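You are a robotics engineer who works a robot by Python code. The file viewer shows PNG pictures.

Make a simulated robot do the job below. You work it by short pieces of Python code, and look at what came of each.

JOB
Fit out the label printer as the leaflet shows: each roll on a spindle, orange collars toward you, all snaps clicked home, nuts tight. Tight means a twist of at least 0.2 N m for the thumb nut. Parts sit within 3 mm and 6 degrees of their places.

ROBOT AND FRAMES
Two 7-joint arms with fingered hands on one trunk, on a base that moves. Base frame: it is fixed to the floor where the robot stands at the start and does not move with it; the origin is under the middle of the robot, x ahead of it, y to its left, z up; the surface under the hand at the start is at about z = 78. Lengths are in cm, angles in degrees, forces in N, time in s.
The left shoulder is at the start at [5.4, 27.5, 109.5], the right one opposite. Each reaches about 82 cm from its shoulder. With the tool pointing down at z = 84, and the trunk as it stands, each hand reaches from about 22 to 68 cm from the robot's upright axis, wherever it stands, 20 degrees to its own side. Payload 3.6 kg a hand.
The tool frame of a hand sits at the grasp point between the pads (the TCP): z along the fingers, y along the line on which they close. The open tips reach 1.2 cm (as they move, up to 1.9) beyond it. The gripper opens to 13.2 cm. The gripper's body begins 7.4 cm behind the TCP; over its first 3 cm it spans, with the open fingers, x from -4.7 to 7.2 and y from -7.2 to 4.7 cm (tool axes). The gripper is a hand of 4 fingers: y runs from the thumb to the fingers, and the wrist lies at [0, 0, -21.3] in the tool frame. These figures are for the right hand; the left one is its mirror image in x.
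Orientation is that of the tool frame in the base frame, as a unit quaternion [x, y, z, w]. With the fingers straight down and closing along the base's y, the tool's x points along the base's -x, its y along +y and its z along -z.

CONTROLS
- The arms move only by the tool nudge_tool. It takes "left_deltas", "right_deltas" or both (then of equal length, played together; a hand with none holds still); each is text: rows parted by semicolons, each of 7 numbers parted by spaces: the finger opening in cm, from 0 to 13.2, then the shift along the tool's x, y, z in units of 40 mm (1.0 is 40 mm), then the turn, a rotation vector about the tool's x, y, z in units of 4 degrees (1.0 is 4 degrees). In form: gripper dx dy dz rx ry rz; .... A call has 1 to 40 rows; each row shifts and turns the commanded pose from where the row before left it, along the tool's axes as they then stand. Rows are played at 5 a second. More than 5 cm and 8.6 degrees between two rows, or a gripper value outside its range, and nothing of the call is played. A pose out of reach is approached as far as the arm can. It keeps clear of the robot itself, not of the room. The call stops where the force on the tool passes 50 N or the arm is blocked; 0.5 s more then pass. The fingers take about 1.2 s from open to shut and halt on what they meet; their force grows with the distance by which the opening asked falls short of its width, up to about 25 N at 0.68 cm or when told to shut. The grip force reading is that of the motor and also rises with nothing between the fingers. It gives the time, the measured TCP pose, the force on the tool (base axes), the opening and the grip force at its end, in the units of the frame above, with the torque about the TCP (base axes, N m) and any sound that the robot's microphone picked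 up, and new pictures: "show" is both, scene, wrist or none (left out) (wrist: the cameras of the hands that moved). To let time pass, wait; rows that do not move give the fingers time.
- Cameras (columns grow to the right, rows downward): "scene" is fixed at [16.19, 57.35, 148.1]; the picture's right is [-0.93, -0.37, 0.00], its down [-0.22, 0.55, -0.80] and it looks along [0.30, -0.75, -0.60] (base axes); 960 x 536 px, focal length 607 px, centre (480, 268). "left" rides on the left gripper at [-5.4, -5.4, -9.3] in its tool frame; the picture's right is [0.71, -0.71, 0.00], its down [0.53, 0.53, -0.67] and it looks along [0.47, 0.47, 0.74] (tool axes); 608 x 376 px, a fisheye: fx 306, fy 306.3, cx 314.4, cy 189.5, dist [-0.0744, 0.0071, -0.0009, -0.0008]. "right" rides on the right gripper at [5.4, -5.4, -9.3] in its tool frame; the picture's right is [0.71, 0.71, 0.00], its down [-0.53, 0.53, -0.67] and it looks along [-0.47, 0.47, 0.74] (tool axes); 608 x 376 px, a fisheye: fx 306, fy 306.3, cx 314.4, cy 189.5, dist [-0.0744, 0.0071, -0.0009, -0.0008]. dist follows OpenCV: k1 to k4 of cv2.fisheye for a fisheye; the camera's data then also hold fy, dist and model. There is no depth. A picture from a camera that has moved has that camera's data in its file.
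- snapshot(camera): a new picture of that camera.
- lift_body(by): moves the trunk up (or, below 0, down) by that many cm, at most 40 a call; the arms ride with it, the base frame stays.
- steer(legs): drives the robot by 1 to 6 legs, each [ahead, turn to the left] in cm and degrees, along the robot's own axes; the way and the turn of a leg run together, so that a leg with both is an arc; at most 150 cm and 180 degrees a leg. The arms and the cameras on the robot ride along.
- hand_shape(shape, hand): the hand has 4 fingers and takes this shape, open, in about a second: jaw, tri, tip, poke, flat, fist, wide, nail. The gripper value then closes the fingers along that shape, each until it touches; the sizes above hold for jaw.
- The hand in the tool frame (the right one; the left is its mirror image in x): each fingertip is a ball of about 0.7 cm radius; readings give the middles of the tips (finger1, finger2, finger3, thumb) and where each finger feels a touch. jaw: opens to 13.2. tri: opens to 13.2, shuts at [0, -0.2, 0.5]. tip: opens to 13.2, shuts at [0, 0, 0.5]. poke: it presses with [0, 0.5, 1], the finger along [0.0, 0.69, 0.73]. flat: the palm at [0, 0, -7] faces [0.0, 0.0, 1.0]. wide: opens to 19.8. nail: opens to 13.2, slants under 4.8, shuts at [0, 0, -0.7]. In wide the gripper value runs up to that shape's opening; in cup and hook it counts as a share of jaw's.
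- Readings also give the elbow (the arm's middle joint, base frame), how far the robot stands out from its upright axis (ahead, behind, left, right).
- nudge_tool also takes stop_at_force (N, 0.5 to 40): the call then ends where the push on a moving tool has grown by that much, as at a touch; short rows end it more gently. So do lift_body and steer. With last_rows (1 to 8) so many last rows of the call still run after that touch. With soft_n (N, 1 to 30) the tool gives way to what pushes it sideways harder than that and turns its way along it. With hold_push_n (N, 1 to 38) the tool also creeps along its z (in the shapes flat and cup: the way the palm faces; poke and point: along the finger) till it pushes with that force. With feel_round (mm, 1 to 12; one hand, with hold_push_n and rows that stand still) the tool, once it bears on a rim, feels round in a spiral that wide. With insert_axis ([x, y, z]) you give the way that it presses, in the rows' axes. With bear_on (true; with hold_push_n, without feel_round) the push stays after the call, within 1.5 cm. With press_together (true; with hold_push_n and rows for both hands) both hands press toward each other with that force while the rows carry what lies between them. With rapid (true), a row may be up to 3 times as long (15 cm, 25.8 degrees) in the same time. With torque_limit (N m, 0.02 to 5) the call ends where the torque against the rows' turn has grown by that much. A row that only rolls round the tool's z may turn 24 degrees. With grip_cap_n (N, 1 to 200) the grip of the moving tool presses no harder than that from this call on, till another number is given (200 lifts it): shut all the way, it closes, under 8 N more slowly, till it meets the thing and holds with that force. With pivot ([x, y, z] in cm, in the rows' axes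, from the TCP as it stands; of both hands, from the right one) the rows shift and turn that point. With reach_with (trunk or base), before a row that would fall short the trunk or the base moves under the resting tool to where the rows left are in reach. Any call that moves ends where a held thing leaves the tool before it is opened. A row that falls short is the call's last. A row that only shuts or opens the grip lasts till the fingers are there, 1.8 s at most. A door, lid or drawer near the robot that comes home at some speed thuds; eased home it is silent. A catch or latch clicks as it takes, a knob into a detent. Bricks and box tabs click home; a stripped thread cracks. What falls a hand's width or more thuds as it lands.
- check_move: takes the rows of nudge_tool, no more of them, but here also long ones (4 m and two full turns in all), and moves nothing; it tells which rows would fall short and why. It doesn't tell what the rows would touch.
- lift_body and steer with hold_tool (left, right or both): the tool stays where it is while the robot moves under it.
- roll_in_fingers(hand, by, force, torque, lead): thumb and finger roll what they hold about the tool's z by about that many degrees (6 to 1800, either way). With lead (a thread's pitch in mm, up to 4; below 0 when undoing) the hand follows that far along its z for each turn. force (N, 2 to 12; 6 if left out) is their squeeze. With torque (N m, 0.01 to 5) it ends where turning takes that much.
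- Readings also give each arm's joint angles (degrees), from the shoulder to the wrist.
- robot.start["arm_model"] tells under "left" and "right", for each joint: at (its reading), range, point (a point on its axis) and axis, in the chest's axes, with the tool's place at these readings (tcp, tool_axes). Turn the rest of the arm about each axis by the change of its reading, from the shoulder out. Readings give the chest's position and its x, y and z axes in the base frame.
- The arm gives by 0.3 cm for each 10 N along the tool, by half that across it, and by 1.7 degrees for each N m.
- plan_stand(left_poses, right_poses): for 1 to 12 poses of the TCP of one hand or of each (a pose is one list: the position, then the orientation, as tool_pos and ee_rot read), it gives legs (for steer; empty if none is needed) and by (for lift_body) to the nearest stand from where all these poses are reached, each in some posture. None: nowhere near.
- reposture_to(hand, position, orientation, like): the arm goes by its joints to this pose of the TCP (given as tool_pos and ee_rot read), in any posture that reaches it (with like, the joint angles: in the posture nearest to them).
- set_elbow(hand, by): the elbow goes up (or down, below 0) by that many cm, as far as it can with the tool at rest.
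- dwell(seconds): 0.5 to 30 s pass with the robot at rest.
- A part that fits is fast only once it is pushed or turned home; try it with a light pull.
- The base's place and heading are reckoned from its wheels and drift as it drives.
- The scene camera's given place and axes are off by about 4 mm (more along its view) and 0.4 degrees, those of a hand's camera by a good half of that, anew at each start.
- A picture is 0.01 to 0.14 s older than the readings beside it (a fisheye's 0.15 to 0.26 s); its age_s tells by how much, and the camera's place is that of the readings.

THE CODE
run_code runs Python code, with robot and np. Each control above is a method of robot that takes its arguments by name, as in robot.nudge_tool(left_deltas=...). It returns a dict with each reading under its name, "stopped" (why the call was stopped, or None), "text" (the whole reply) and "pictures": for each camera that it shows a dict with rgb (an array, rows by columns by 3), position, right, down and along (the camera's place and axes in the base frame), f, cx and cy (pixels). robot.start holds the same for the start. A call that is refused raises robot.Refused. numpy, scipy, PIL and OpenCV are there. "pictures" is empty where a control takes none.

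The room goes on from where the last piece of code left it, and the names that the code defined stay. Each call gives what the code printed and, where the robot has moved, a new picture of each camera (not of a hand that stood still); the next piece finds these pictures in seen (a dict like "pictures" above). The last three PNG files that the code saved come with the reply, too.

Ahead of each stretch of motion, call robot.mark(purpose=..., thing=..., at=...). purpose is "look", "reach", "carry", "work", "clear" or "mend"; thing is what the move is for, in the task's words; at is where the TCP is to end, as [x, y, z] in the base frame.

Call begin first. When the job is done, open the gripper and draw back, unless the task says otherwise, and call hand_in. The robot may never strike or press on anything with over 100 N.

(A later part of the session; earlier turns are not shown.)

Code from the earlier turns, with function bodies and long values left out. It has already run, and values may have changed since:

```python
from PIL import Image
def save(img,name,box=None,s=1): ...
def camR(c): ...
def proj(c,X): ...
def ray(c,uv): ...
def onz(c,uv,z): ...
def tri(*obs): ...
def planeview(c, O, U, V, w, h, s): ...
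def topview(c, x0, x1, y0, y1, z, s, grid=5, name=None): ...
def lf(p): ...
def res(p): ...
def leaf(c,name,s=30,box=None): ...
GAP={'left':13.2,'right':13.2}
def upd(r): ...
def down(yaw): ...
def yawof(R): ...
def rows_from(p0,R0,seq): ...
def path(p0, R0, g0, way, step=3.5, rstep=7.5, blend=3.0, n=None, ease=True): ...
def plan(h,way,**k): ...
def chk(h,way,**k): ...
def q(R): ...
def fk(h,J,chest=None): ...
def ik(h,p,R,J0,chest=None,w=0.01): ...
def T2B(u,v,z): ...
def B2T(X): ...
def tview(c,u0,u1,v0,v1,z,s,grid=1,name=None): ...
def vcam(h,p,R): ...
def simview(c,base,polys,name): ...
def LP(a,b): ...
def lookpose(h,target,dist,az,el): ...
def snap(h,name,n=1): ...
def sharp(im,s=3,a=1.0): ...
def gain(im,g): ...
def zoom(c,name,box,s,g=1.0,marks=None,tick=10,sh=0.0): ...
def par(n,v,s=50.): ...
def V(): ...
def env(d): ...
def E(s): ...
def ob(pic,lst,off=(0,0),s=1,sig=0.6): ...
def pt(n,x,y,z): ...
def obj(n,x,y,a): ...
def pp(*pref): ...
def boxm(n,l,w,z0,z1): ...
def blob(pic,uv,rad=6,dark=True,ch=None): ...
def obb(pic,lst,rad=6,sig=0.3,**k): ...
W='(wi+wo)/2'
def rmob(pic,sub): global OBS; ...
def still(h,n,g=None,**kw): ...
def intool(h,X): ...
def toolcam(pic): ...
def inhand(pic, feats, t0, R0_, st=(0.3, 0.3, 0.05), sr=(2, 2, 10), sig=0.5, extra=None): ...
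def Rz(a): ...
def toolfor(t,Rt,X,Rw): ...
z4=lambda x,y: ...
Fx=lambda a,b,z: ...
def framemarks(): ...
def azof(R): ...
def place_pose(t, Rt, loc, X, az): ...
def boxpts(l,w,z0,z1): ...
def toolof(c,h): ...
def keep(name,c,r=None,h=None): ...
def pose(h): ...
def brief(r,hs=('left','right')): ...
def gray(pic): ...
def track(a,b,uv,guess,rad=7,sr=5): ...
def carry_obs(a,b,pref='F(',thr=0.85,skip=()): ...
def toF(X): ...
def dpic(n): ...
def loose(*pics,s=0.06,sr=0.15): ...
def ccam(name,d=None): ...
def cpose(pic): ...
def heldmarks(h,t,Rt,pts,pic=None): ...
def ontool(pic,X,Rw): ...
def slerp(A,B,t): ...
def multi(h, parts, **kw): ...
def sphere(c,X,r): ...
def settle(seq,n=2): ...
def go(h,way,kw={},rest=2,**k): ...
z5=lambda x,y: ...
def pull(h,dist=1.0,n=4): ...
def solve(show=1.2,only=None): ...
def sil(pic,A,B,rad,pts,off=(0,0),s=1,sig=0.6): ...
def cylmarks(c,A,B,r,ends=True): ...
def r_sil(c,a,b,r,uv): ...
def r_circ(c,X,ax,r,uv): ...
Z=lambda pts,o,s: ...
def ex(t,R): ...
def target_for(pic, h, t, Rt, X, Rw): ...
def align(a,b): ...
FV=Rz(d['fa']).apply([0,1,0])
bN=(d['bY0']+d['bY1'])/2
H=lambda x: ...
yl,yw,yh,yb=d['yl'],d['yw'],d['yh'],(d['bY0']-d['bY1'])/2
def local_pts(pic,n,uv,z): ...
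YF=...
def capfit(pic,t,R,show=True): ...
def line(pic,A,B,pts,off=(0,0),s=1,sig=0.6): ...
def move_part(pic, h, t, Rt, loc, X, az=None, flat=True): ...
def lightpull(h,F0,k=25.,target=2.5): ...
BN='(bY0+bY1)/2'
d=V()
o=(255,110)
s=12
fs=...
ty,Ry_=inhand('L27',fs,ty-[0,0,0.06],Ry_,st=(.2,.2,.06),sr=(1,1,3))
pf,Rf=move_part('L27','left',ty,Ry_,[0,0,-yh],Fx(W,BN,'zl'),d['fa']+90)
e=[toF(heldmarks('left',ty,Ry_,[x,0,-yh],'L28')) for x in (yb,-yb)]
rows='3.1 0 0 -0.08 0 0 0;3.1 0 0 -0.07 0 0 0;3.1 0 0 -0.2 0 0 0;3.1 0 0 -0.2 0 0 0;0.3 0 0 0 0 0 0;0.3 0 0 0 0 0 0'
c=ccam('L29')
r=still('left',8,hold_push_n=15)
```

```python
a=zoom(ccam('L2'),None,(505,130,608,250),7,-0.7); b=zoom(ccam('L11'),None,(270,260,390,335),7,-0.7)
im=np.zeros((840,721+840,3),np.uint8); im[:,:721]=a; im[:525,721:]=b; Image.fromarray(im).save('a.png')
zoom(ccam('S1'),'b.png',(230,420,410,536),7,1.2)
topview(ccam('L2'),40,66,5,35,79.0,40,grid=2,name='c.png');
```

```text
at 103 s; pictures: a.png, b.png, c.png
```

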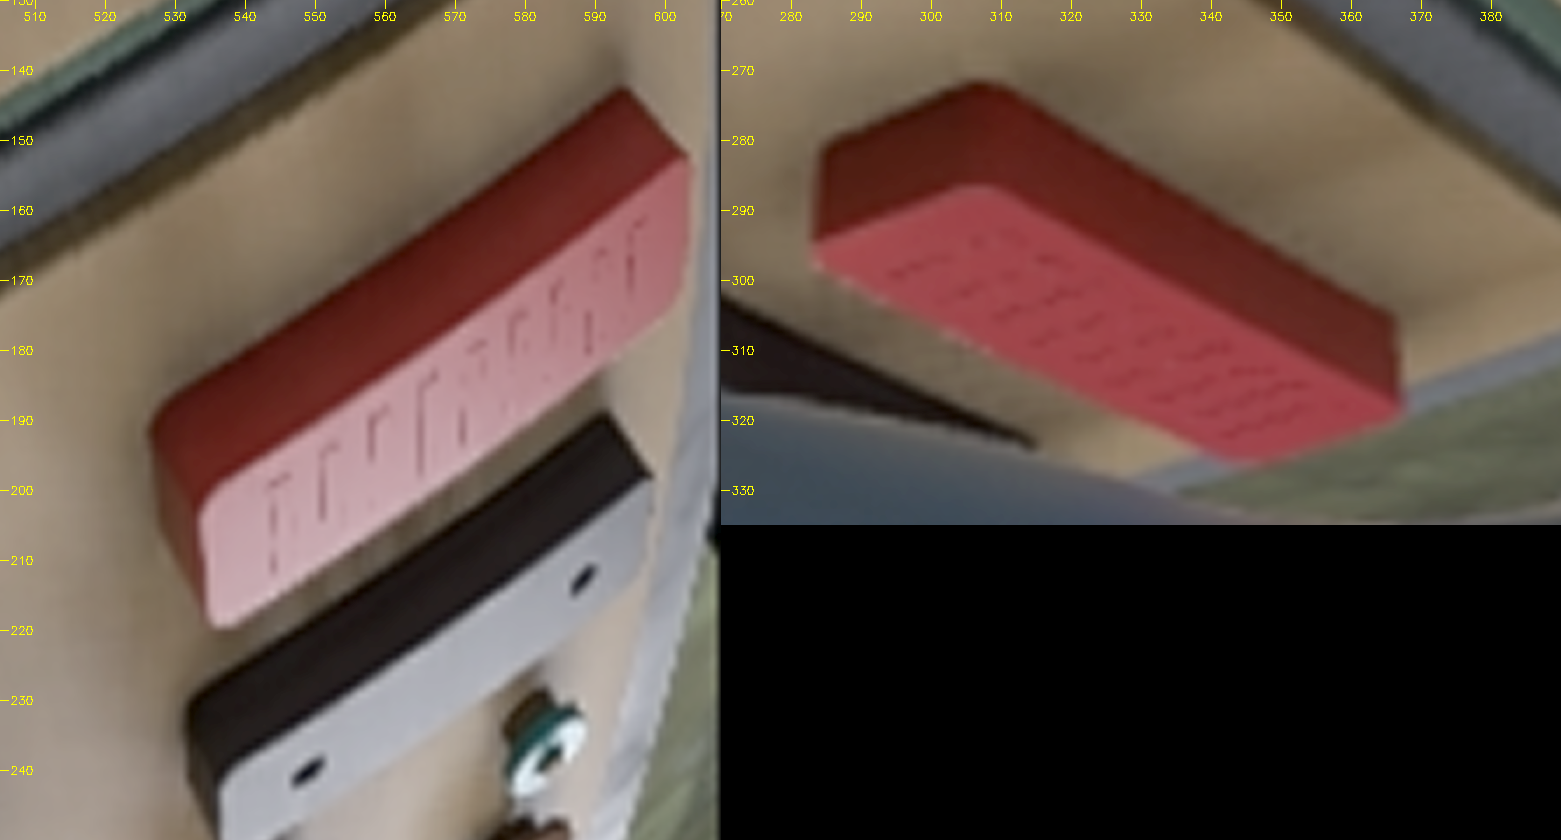

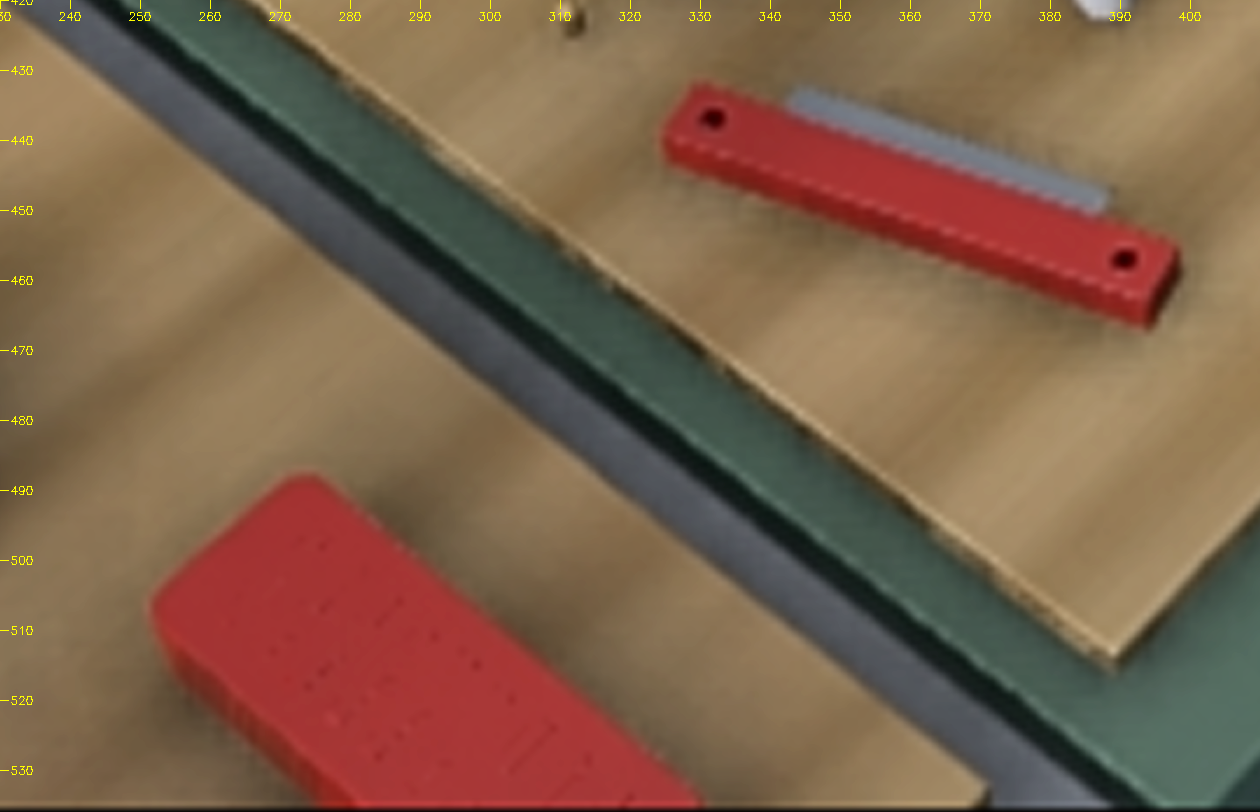

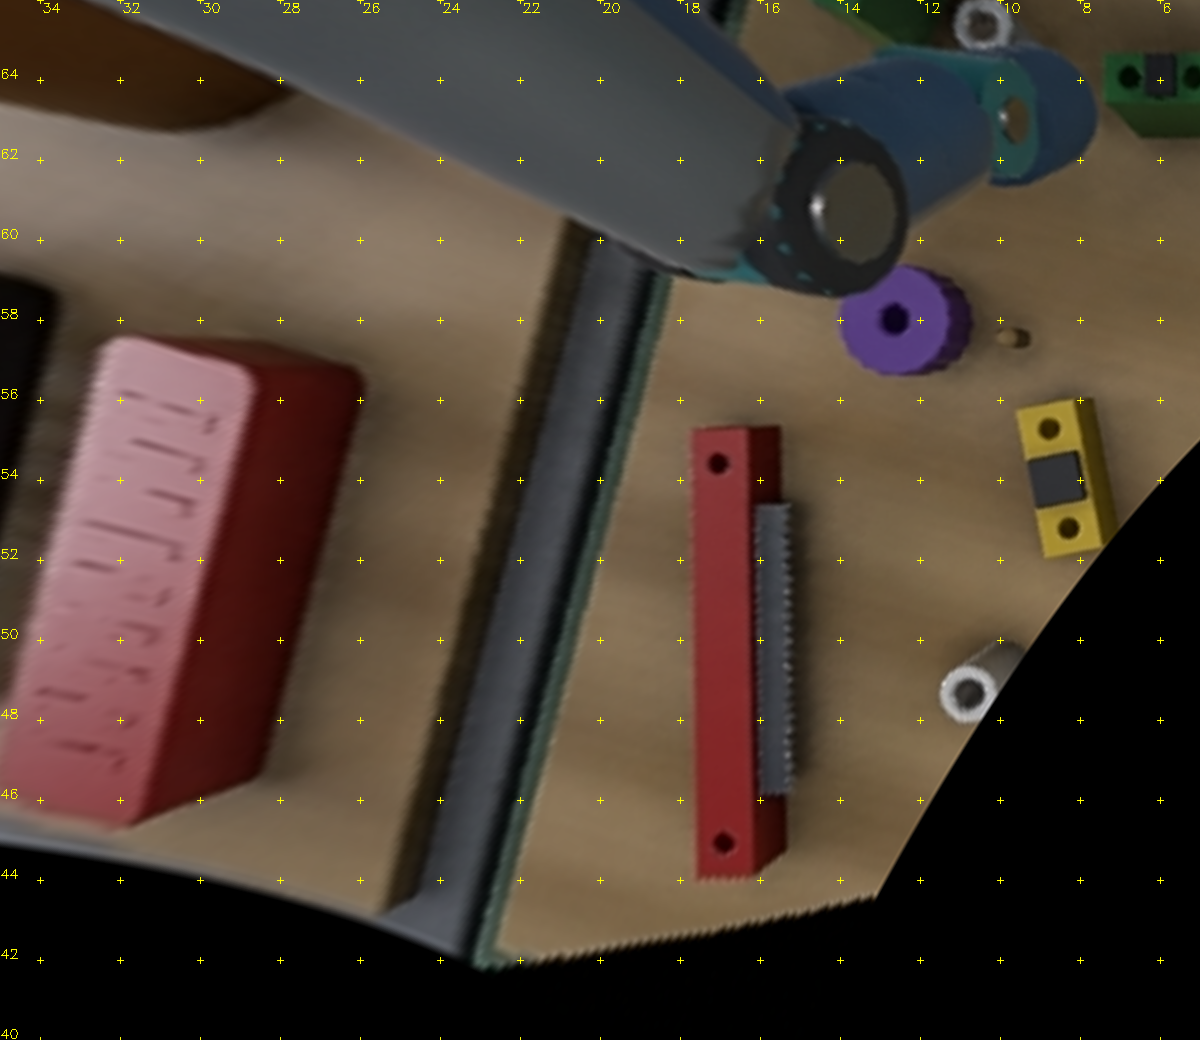

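```python
print('block top corner',tri((ccam('L2'),(534.3,201.9)),(ccam('L11'),(307.7,286.9)),(ccam('S1'),(273.6,487.9))), tri((ccam('L2'),(603,152.6)),(ccam('L11'),(367.6,318.3))))
p,R=pose('left'); g=E('O("rb",0,0,zB+rh)'); Rb=down(d['rb_a']-90)
robot.mark(purpose='clear',thing='yellow cap',at=(p+[1,4,5]).round(1).tolist())
r=multi('left',[path(p,R,0.3,[(p+[0,0,2.5],R,1.5),(p+[1,5,5],down(15),5)],step=2.6)])
robot.mark(purpose='reach',thing='red tear bar',at=(g+[0,0,0.3]).round(1).tolist())
r=upd(robot.hand_shape(shape='tip',hand='left')); GAP['left']=13.2
way=[(g+[0,-3,9.5],slerp(down(15),Rb,0.9),12.2),(g+[0,0,4.5],Rb,12.2)]
r=go('left',way,blend=4,step=3,rest=3); print(r['left_fingertips'])
L30=snap('left','L30',8); loose('L30',s=0.08,sr=0.12); c=ccam('L30')
zoom(c,'a.png',(170,0,490,260),4.8,-0.7,marks=boxm('rb',d['rl'],d['rw'],d['zB'],d['zB']+d['rh']))
```

```text
block top corner (array([56.59, 26.28, 80.51]), [array([ 0.4, -0.5]), array([ 0.1, -0.2]), array([-0.6, -0.2])]) (array([46.39, 29.03, 80.47]), [array([-0.1, -0.1]), array([-0. ,  0.2])])
t 104.4 stopped: None
  left [48.62, -5.66, 89.94] yaw 15.36 z [-0.0, 0.006, -1.0] F [0.0, -0.7, -0.1] T [0.01, -0.01, 0.03] gap 4.89 grip 0.1 J [83.7, 44.0, -66.2, 113.6, -88.9, 94.3, 35.0]
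t 109.2 stopped: None
  left [50.18, 16.38, 84.21] yaw -89.32 z [-0.007, 0.001, -1.0] F [0.03, -0.31, 0.06] T [0.05, -0.01, -0.02] gap 12.29 grip 0.0 J [57.5, 85.5, -59.9, 137.4, -93.9, 81.0, -90.0]
[[-9.58, 0.04, -0.91], [0.05, 6.82, 0.38], [9.57, -0.06, -0.98], [0.03, -6.59, 0.63]]
at 109 s; pictures: scene, left, a.png
```

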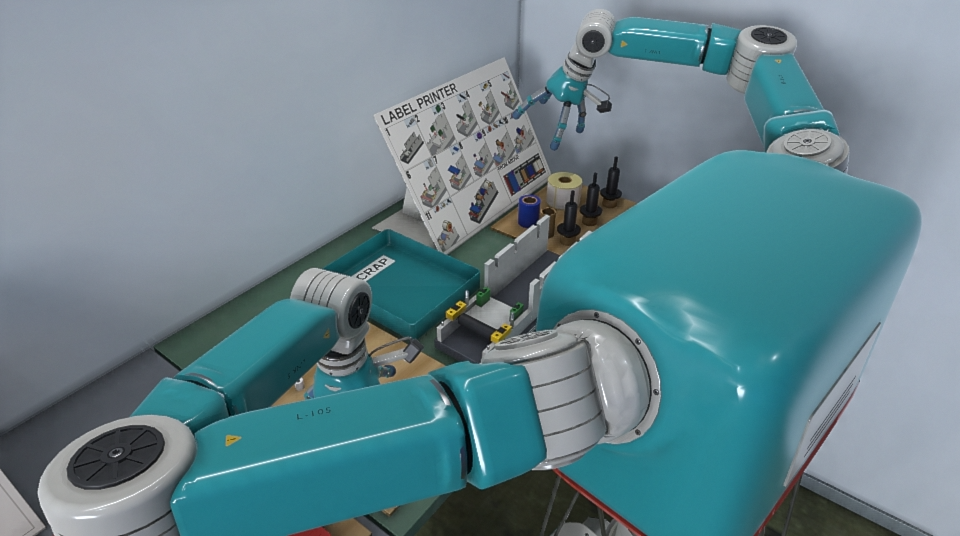

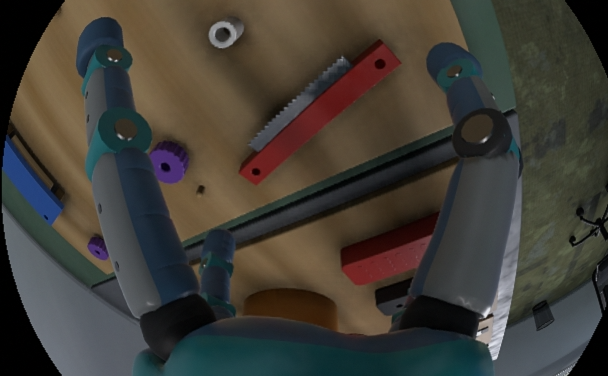

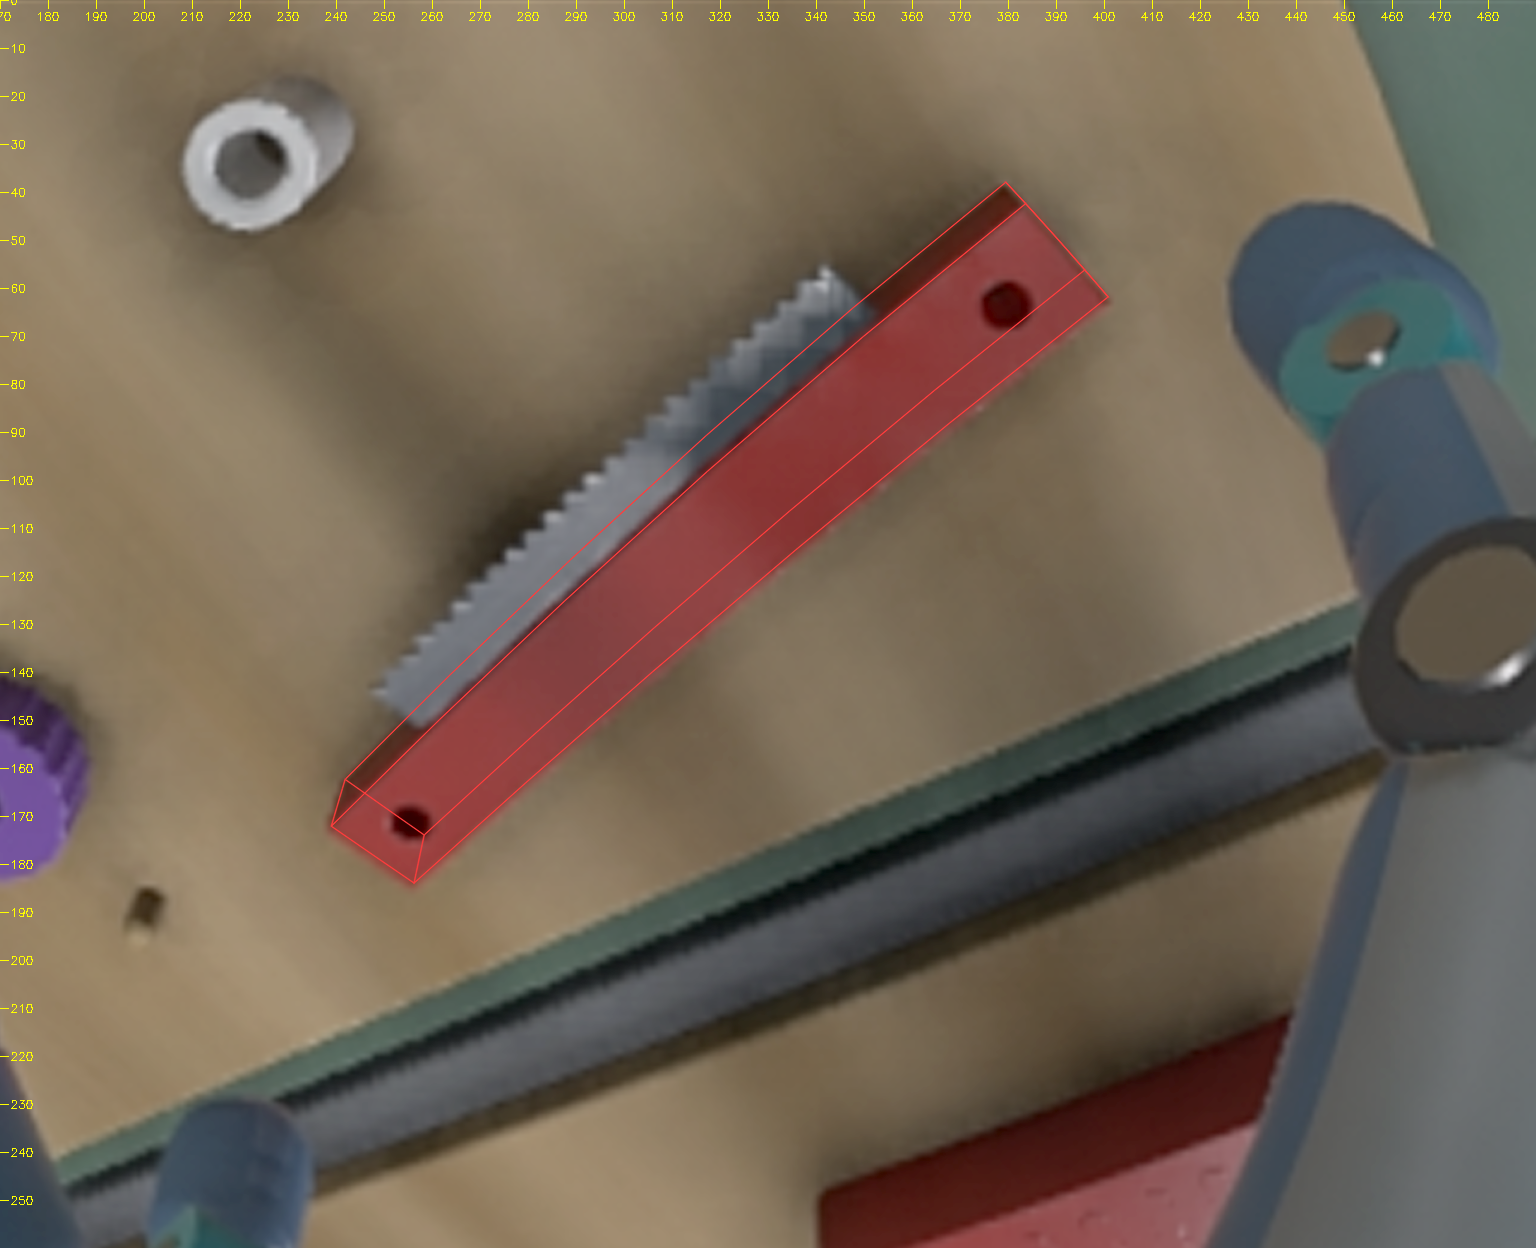

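```python
print(r['left_elbow'])
obb('L30',[(f'O("rb",{W},0,zB+rh)',None),(f'O("rb",-{W},0,zB+rh)',None)],rad=7.5); obb('L30',[('Q("spB")',None)],rad=10.5); obb('L30',[('Q("nA")',None)],rad=7)
ob('L30',[('O("rb",rl,rw,zB+rh)',(412,886)),('O("rb",rl,-rw,zB+rh)',(328,825)),('O("rb",-rl,rw,zB+rh)',(1110,298)),('O("rb",-rl,-rw,zB)',(1007,181))],(170,0),4.8)
solve(2.2); pp('L30','rb','rl','rw','rh'); d=V()
pc,Rc=cpose('L30'); p,R=pose('left'); Rq=down(d['rb_a']-90); Rb=Rq*Rc.inv()*R
tgt=E('O("rb",0,0,zB)')+[0,0,1.28]-Rq.apply([0.03,0.03,0])-(pc-p); print(tgt)
seq=[(tgt+[0,0,z],Rb,12.2) for z in (3.0,1.8,0.9,0.4,0.15,0.0,-0.1,-0.2)]
r=multi('left',[seq],stop_at_force=2); print(pose('left')[0]-tgt,r['left_elbow'],r['left_fingertips'])
L31=snap('left','L31',6); loose('L31',s=0.08,sr=0.12); c=ccam('L31')
zoom(c,'a.png',(170,30,500,300),4.6,-0.7,marks=boxm('rb',d['rl'],d['rw'],d['zB'],d['zB']+d['rh']))
```

```text
[47.0, 44.75, 110.27]
O("rb",(wi+wo)/2,0,zB+rh) [255.56 171.36] dia cm 0.43
O("rb",-(wi+wo)/2,0,zB+rh) [379.57  63.61] dia cm 0.49
Q("spB") [222.31  34.23] dia cm 0.69
Q("nA") [165.01 166.77] dia cm 0.54
rms 0.41 n 441
    L13 F(-wi,bD0,zd) [-1.3  2.4]
    L19 O("rb",-(wi+wo)/2,0,zB+rh) [-1.7  0.1]
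rb_x=49.97±0.03; rb_y=16.24±0.04; rb_a=0.84±0.16; rh=0.94±0.03; rl=5.38±0.02; rw=0.66±0.02; L30_dx=-0.02±0.04; L30_wx=0.04±0.12; L30_dy=0.01±0.04; L30_wy=-0.00±0.11; L30_dz=-0.10±0.04; L30_wz=-0.06±0.10
[49.96 16.2  80.19]
t 112.3 stopped: stopped in row 8 (left hand): the force on the tool changed by as much as was asked; the commanded pose now lies on the row's line, as far along as the tool got
  left [49.95, 16.2, 79.98] yaw -89.36 z [0.003, -0.004, -1.0] F [0.0, -0.2, 0.3] T [-0.01, 0.02, -0.02] gap 12.33 grip 0.1 J [54.4, 82.4, -65.0, 136.3, -102.3, 77.4, -88.2]
  extra {'left_touch': [None, None, None, [-0.02, -6.81, 1.14]], 'stopped in row 8 (left hand)': "the force on the tool changed by as much as was asked; the commanded pose now lies on the row's line, as far along as the tool got"}
[-0.01 -0.01 -0.22] [47.35, 44.38, 108.41] [[-9.58, 0.04, -0.91], [0.05, 6.82, 0.38], [9.57, -0.06, -0.98], [-0.07, -6.79, 0.64]]
at 112 s; pictures: scene, left, a.png
```

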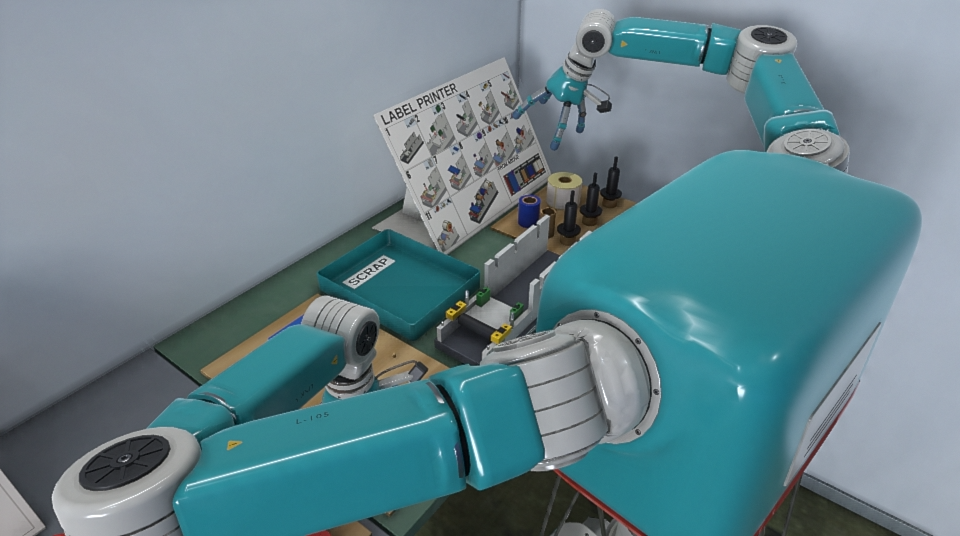

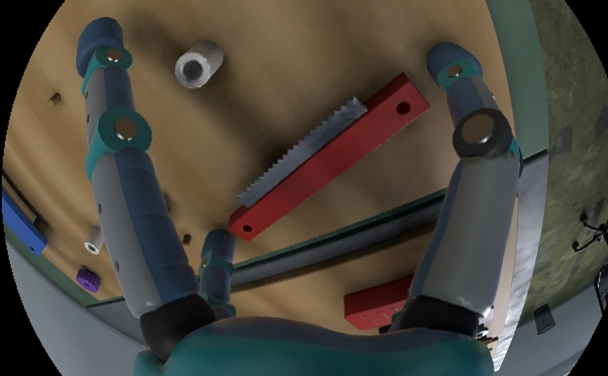

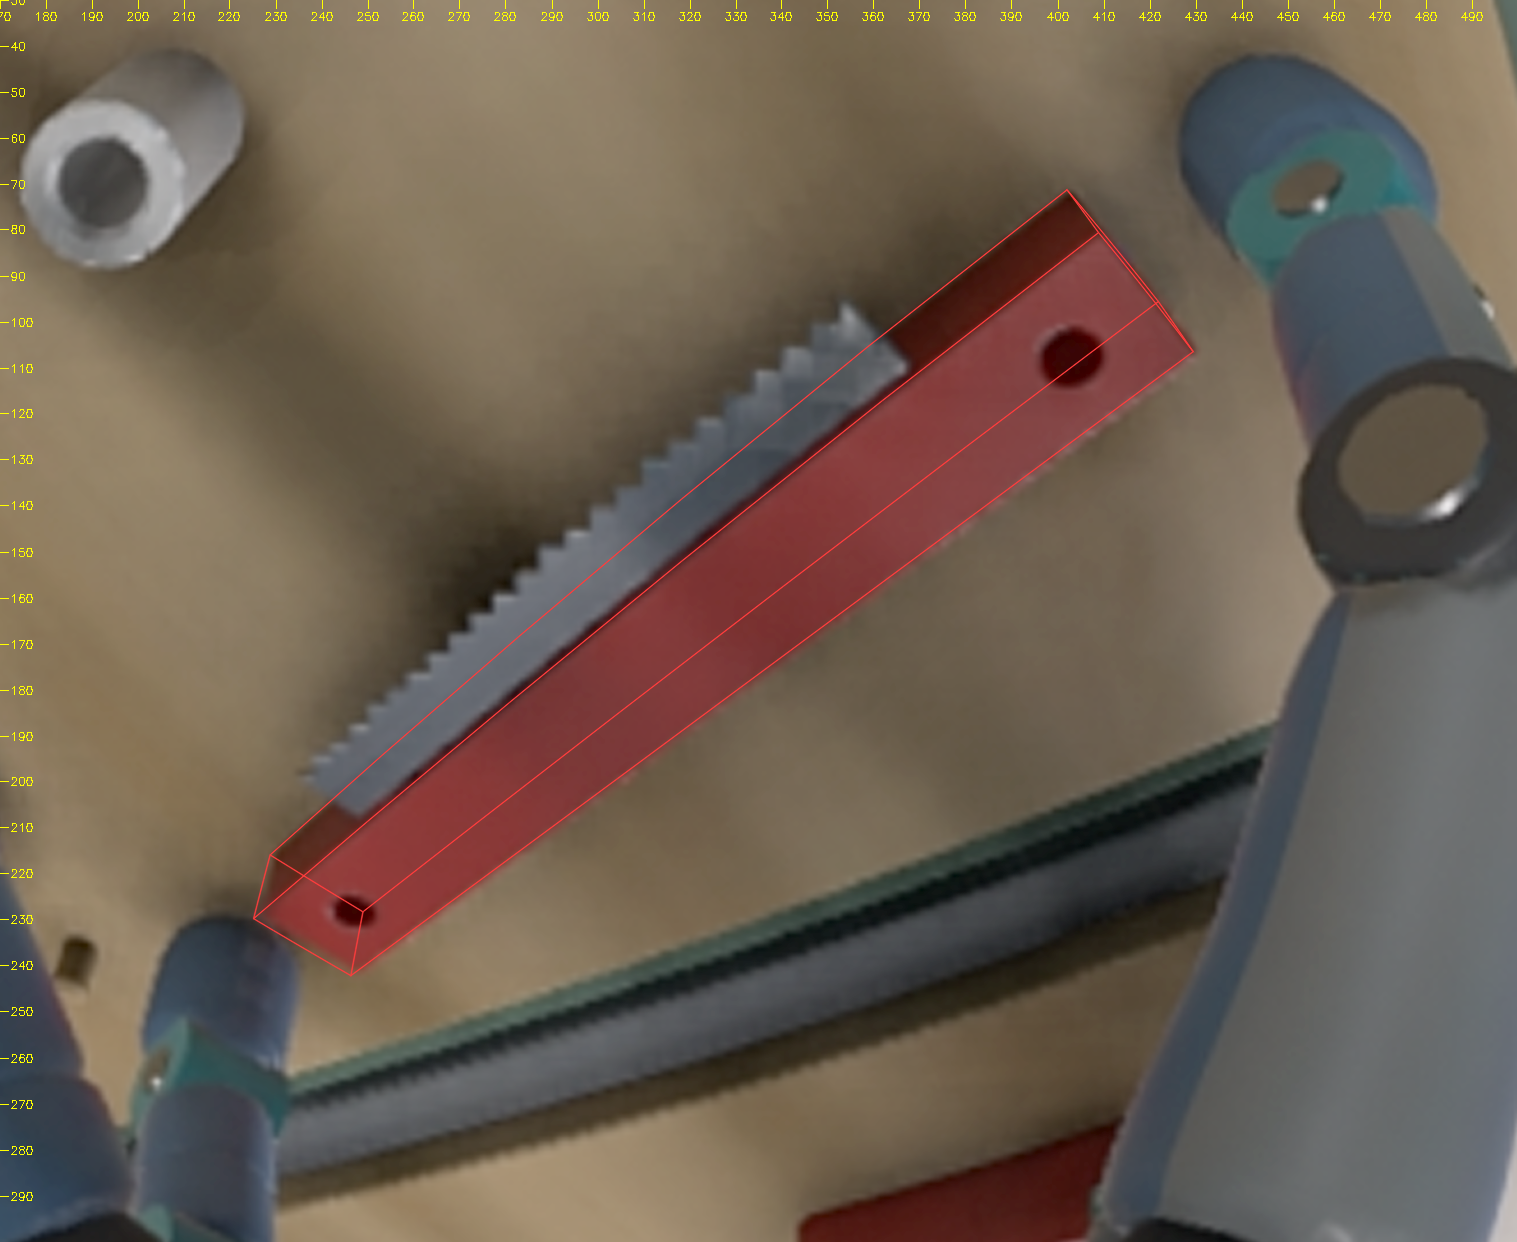

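```python
obb('L31',[(f'O("rb",{W},0,zB+rh)',None)],rad=7); obb('L31',[(f'O("rb",-{W},0,zB+rh)',None)],rad=10); obb('L31',[('Q("spB")',None)],rad=14); obb('L31',[('Q("spA")',None)],rad=4.5,sig=0.5)
ob('L31',[('O("rb",rl,rw,zB+rh)',(352,975)),('O("rb",rl,-rw,zB+rh)',(252,918)),('O("rb",-rl,rw,zB+rh)',(1196,352)),('O("rb",-rl,-rw,zB)',(1067,190))],(170,30),4.6)
solve(2.2,only=('L31','rb','rh','rl','rw')); d=V(); rl,rw,rh,wc=d['rl'],d['rw'],d['rh'],E(W)
tb,Rb_=ontool('L31',E('O("rb",0,0,zB+rh)'),Rz(d['rb_a'])); print(tb)
r=upd(robot.nudge_tool(left_deltas='11.4 0 0 0 0 0 0;10.8 0 0 0 0 0 0;9.6 0 0 0 0 0 0;9.6 0 0 0 0 0 0',grip_cap_n=18)); GAP['left']=9.6; brief(r,('left',)); print(r['left_fingertips'])
L32=snap('left','L32',6); c=ccam('L32')
zoom(c,'a.png',(170,30,500,300),4.6,-0.7,marks=[heldmarks('left',tb,Rb_,b,'L32') for b in boxpts(rl,rw,-rh,0)])
```

```text
O("rb",(wi+wo)/2,0,zB+rh) [246.89 228.09] dia cm 0.37
O("rb",-(wi+wo)/2,0,zB+rh) [402.81 107.78] dia cm 0.47
Q("spB") [192.01  70.64] dia cm 0.67
Q("spA") [ 91.27 247.86] dia cm 0.32
rms 0.41 n 449
    L13 F(-wi,bD0,zd) [-1.3  2.4]
    L19 O("rb",-(wi+wo)/2,0,zB+rh) [-1.7  0.1]
[0.11 0.   0.26]
t 113.6 stopped: None
  left [50.03, 16.17, 80.0] yaw -89.37 z [0.011, -0.005, -1.0] F [-0.09, -0.19, 4.6] T [-0.01, -0.09, -0.03] gap 10.68 grip 17.6 J [54.5, 82.6, -64.9, 136.6, -102.5, 77.4, -88.1]
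  extra {'left_touch': [None, [-0.02, 5.49, 0.79], None, [-0.03, -5.54, 0.54]]}
[[-8.46, -0.04, 0.11], [-0.06, 5.72, 0.77], [8.32, 0.03, 0.19], [-0.01, -5.81, 0.66]]
at 114 s; pictures: scene, left, a.png
```

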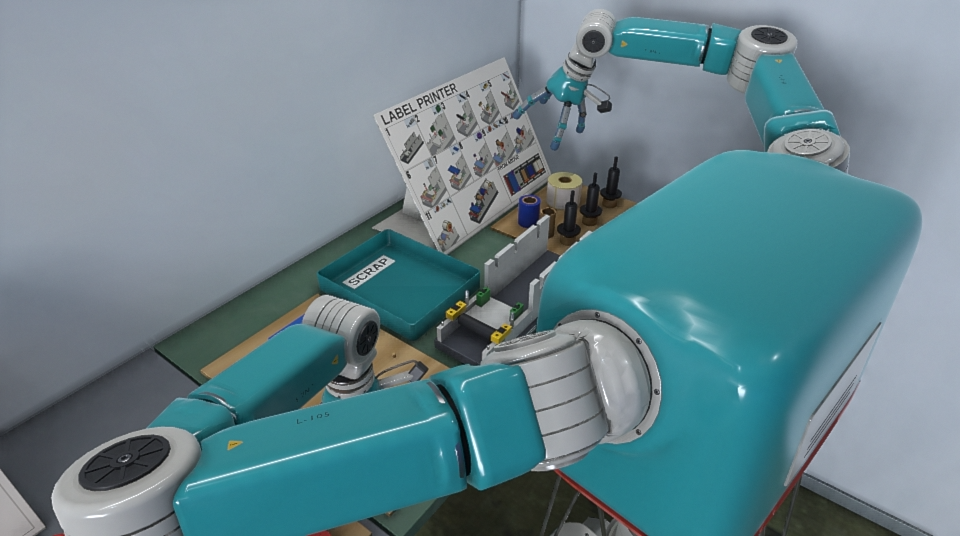

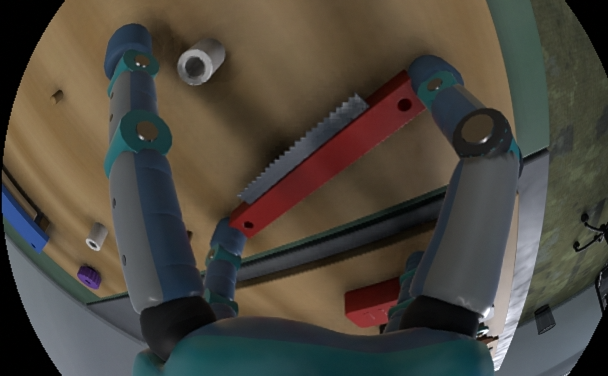

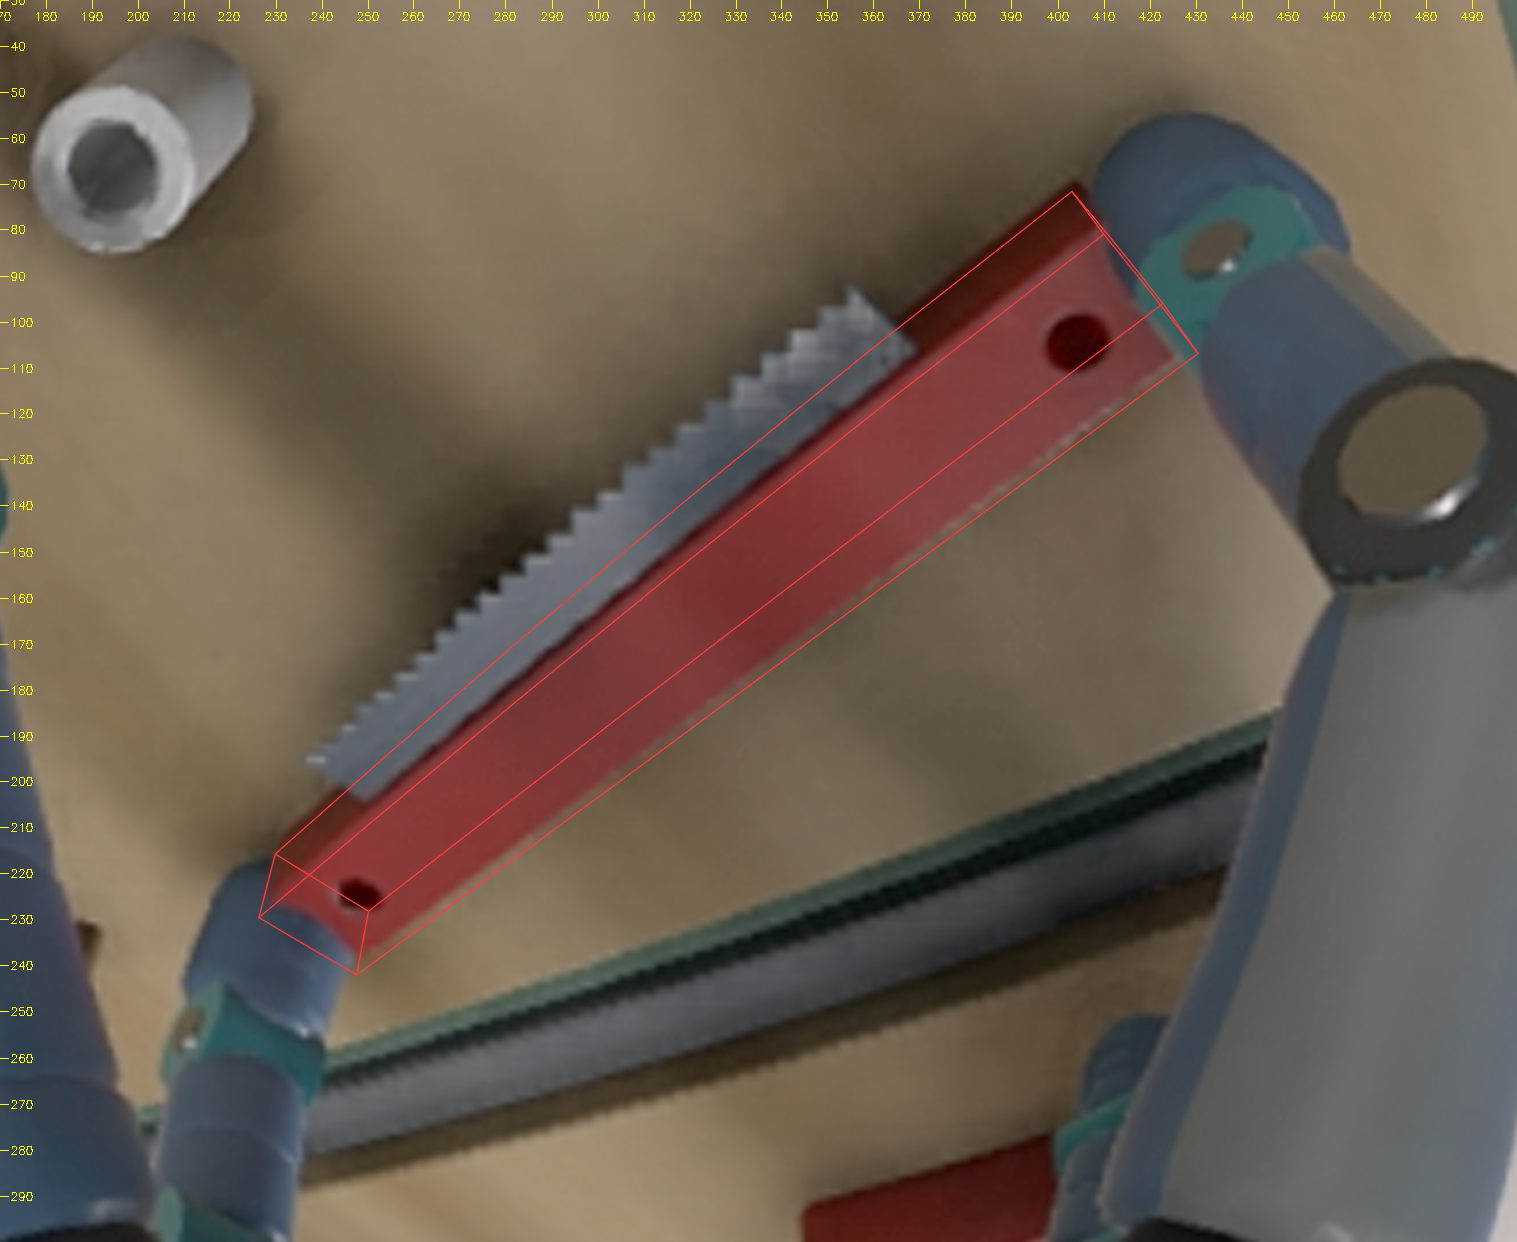

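```python
tb=tb+[0,0,0.08]
ph,Rh=place_pose(tb,Rb_,[0,0,-rh],Fx(0,'bR','zwp+0.9'),d['fa']+180); print(ph,yawof(Rh))
p,R=pose('left'); y0=yawof(R); y1=yawof(Rh)
way=[(p+[0,0,5],R),(p*0.55+ph*0.45+[0,0,5.5],down(y0+(y1-y0)*0.55)),(ph+[0,0,3.5]+FV*2,Rh),(ph+[0,0,1.2],Rh),(ph,Rh)]
chk('left',way,blend=3,rstep=8)
robot.mark(purpose='carry',thing='red tear bar',at=(ph-[0,0,1.4]).round(1).tolist())
r=go('left',way,blend=3,step=2.8,rest=3,rstep=8); print(r['left_fingertips'])
L33=snap('left','L33',8); loose('L33',s=0.08,sr=0.15); c=ccam('L33')
zoom(c,'a.png',(170,30,500,300),4.6,-0.7,marks=framemarks()+[heldmarks('left',tb,Rb_,b,'L33') for b in boxpts(rl,rw,-rh,0)])
```

```text
[44.13 -5.83 85.65] 74.81347082340957
every row is in reach
left fingertips at the last pose, as now bent (base frame): [[46.4, 2.5, 85.6], [38.7, -4.3, 84.9], [42.1, -13.8, 85.5], [49.8, -7.2, 84.9]]
t 117.9 stopped: stopped in row 20 (left hand): the held thing left the tool; the commanded pose is now the measured one
  left [46.34, 2.18, 88.52] yaw 32.30 z [-0.008, 0.004, -1.0] F [0.0, 0.6, 0.4] T [0.03, -0.01, 0.02] gap 9.2 grip 0.0 J [75.7, 55.5, -62.0, 129.9, -89.3, 94.6, 55.1]
  extra {'heard': 'thud', 'stopped in row 20 (left hand)': 'the held thing left the tool; the commanded pose is now the measured one'}
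[[-9.64, -0.05, -0.89], [0.01, 5.42, 0.53], [9.59, -0.01, -1.0], [0.07, -5.33, 0.51]]
at 118 s; pictures: scene, left, a.png
```

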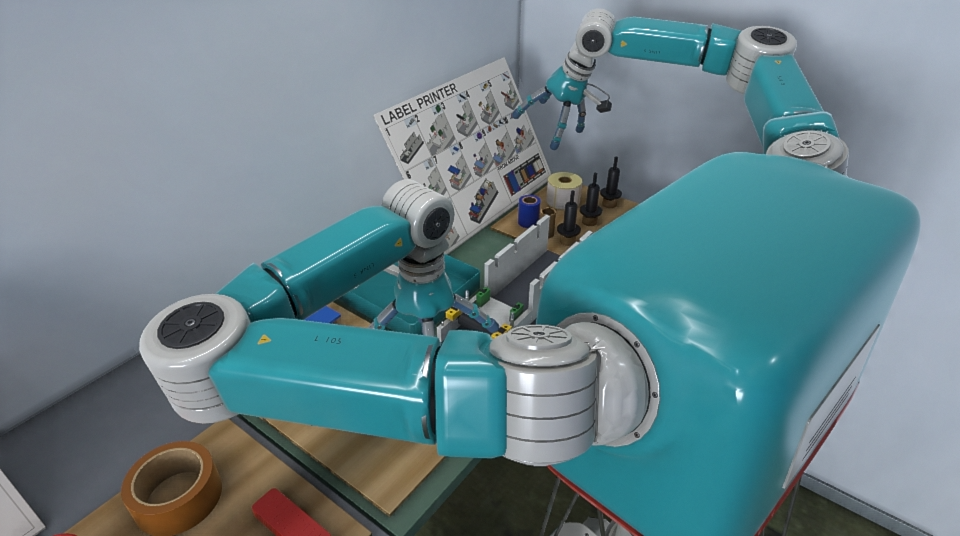

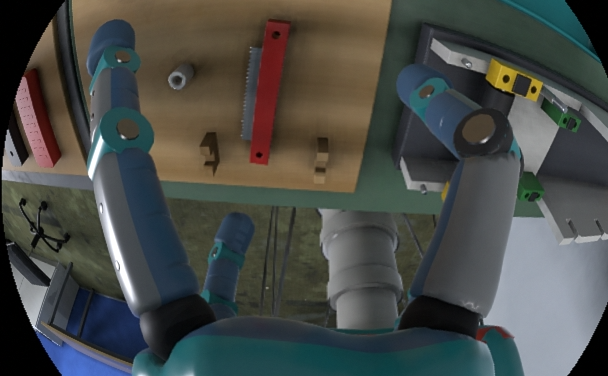

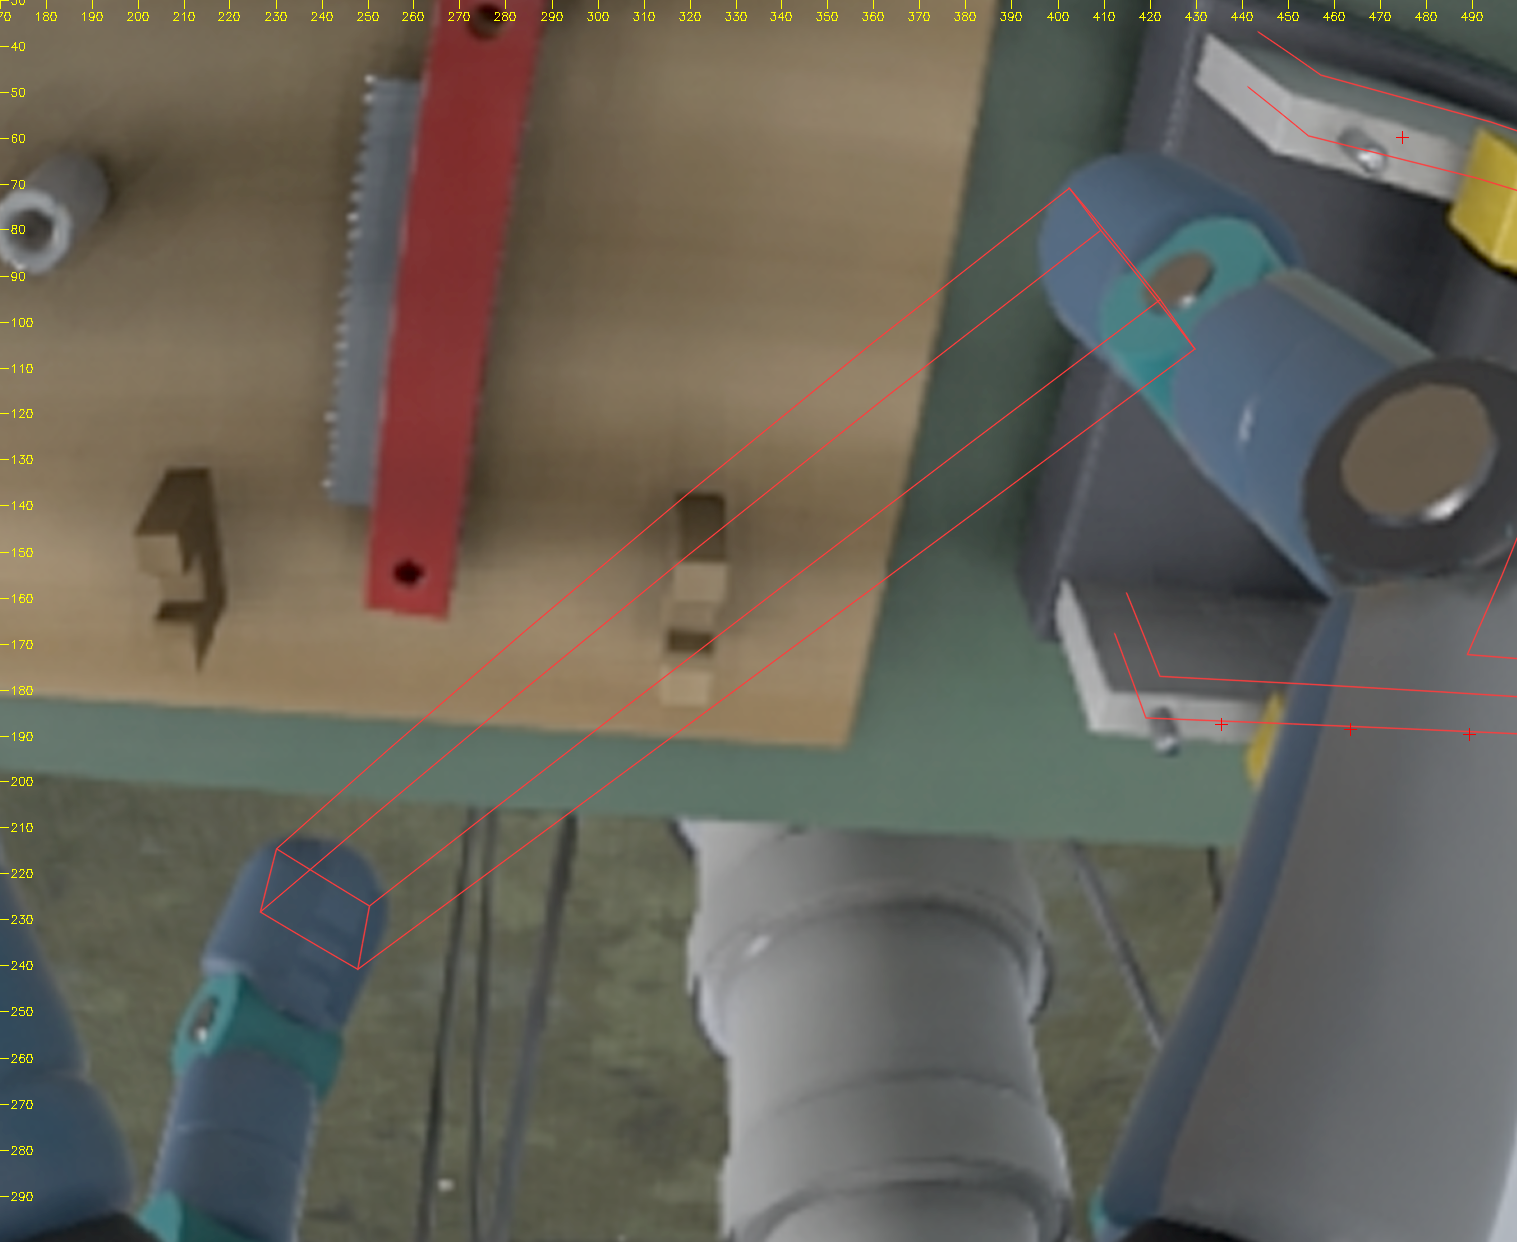

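```python
r=upd(robot.dwell(seconds=0.5)); brief(r,('left',))
L33=snap('left','L33',8); loose('L33',s=0.08,sr=0.15); c=ccam('L33')
zoom(c,'a.png',(160,5,345,195),7,-0.7,marks=[E('Q("spB")')])
zoom(c,'b.png',(390,10,608,250),5.5,-0.7,marks=framemarks())
cc=ccam('L31'); dd=V()
def on_plane(c,uv,P0,n): D=ray(c,uv); return c['position']+D*(((P0-c['position'])@n)/(D@n))[...,None]
n=Rz(dd['rb_a']).apply([0,1,0]); O_=E('O("rb",0,0,zB)')
root=on_plane(cc,Z([(907,368),(360,818)],(170,30),4.6),O_-n*rw,n); print('root',Rz(-dd['rb_a']).apply(root-O_))
print('teeth',Rz(-dd['rb_a']).apply(onz(cc,Z([(848,302),(303,773)],(170,30),4.6),root[:,2].mean())-O_))
```

```text
t 118.5 stopped: None
  left [46.24, 1.99, 88.53] yaw 32.25 z [-0.008, 0.006, -1.0] F [-0.17, 0.12, 0.12] T [0.01, -0.02, 0.01] gap 9.26 grip 0.1 J [75.7, 55.5, -62.0, 129.9, -89.3, 94.6, 55.1]
root [[-3.47 -0.67  0.7 ]
 [ 3.51 -0.67  0.72]]
teeth [[-3.51 -1.42  0.71]
 [ 3.43 -1.44  0.71]]
at 118 s; pictures: scene, a.png, b.png
```

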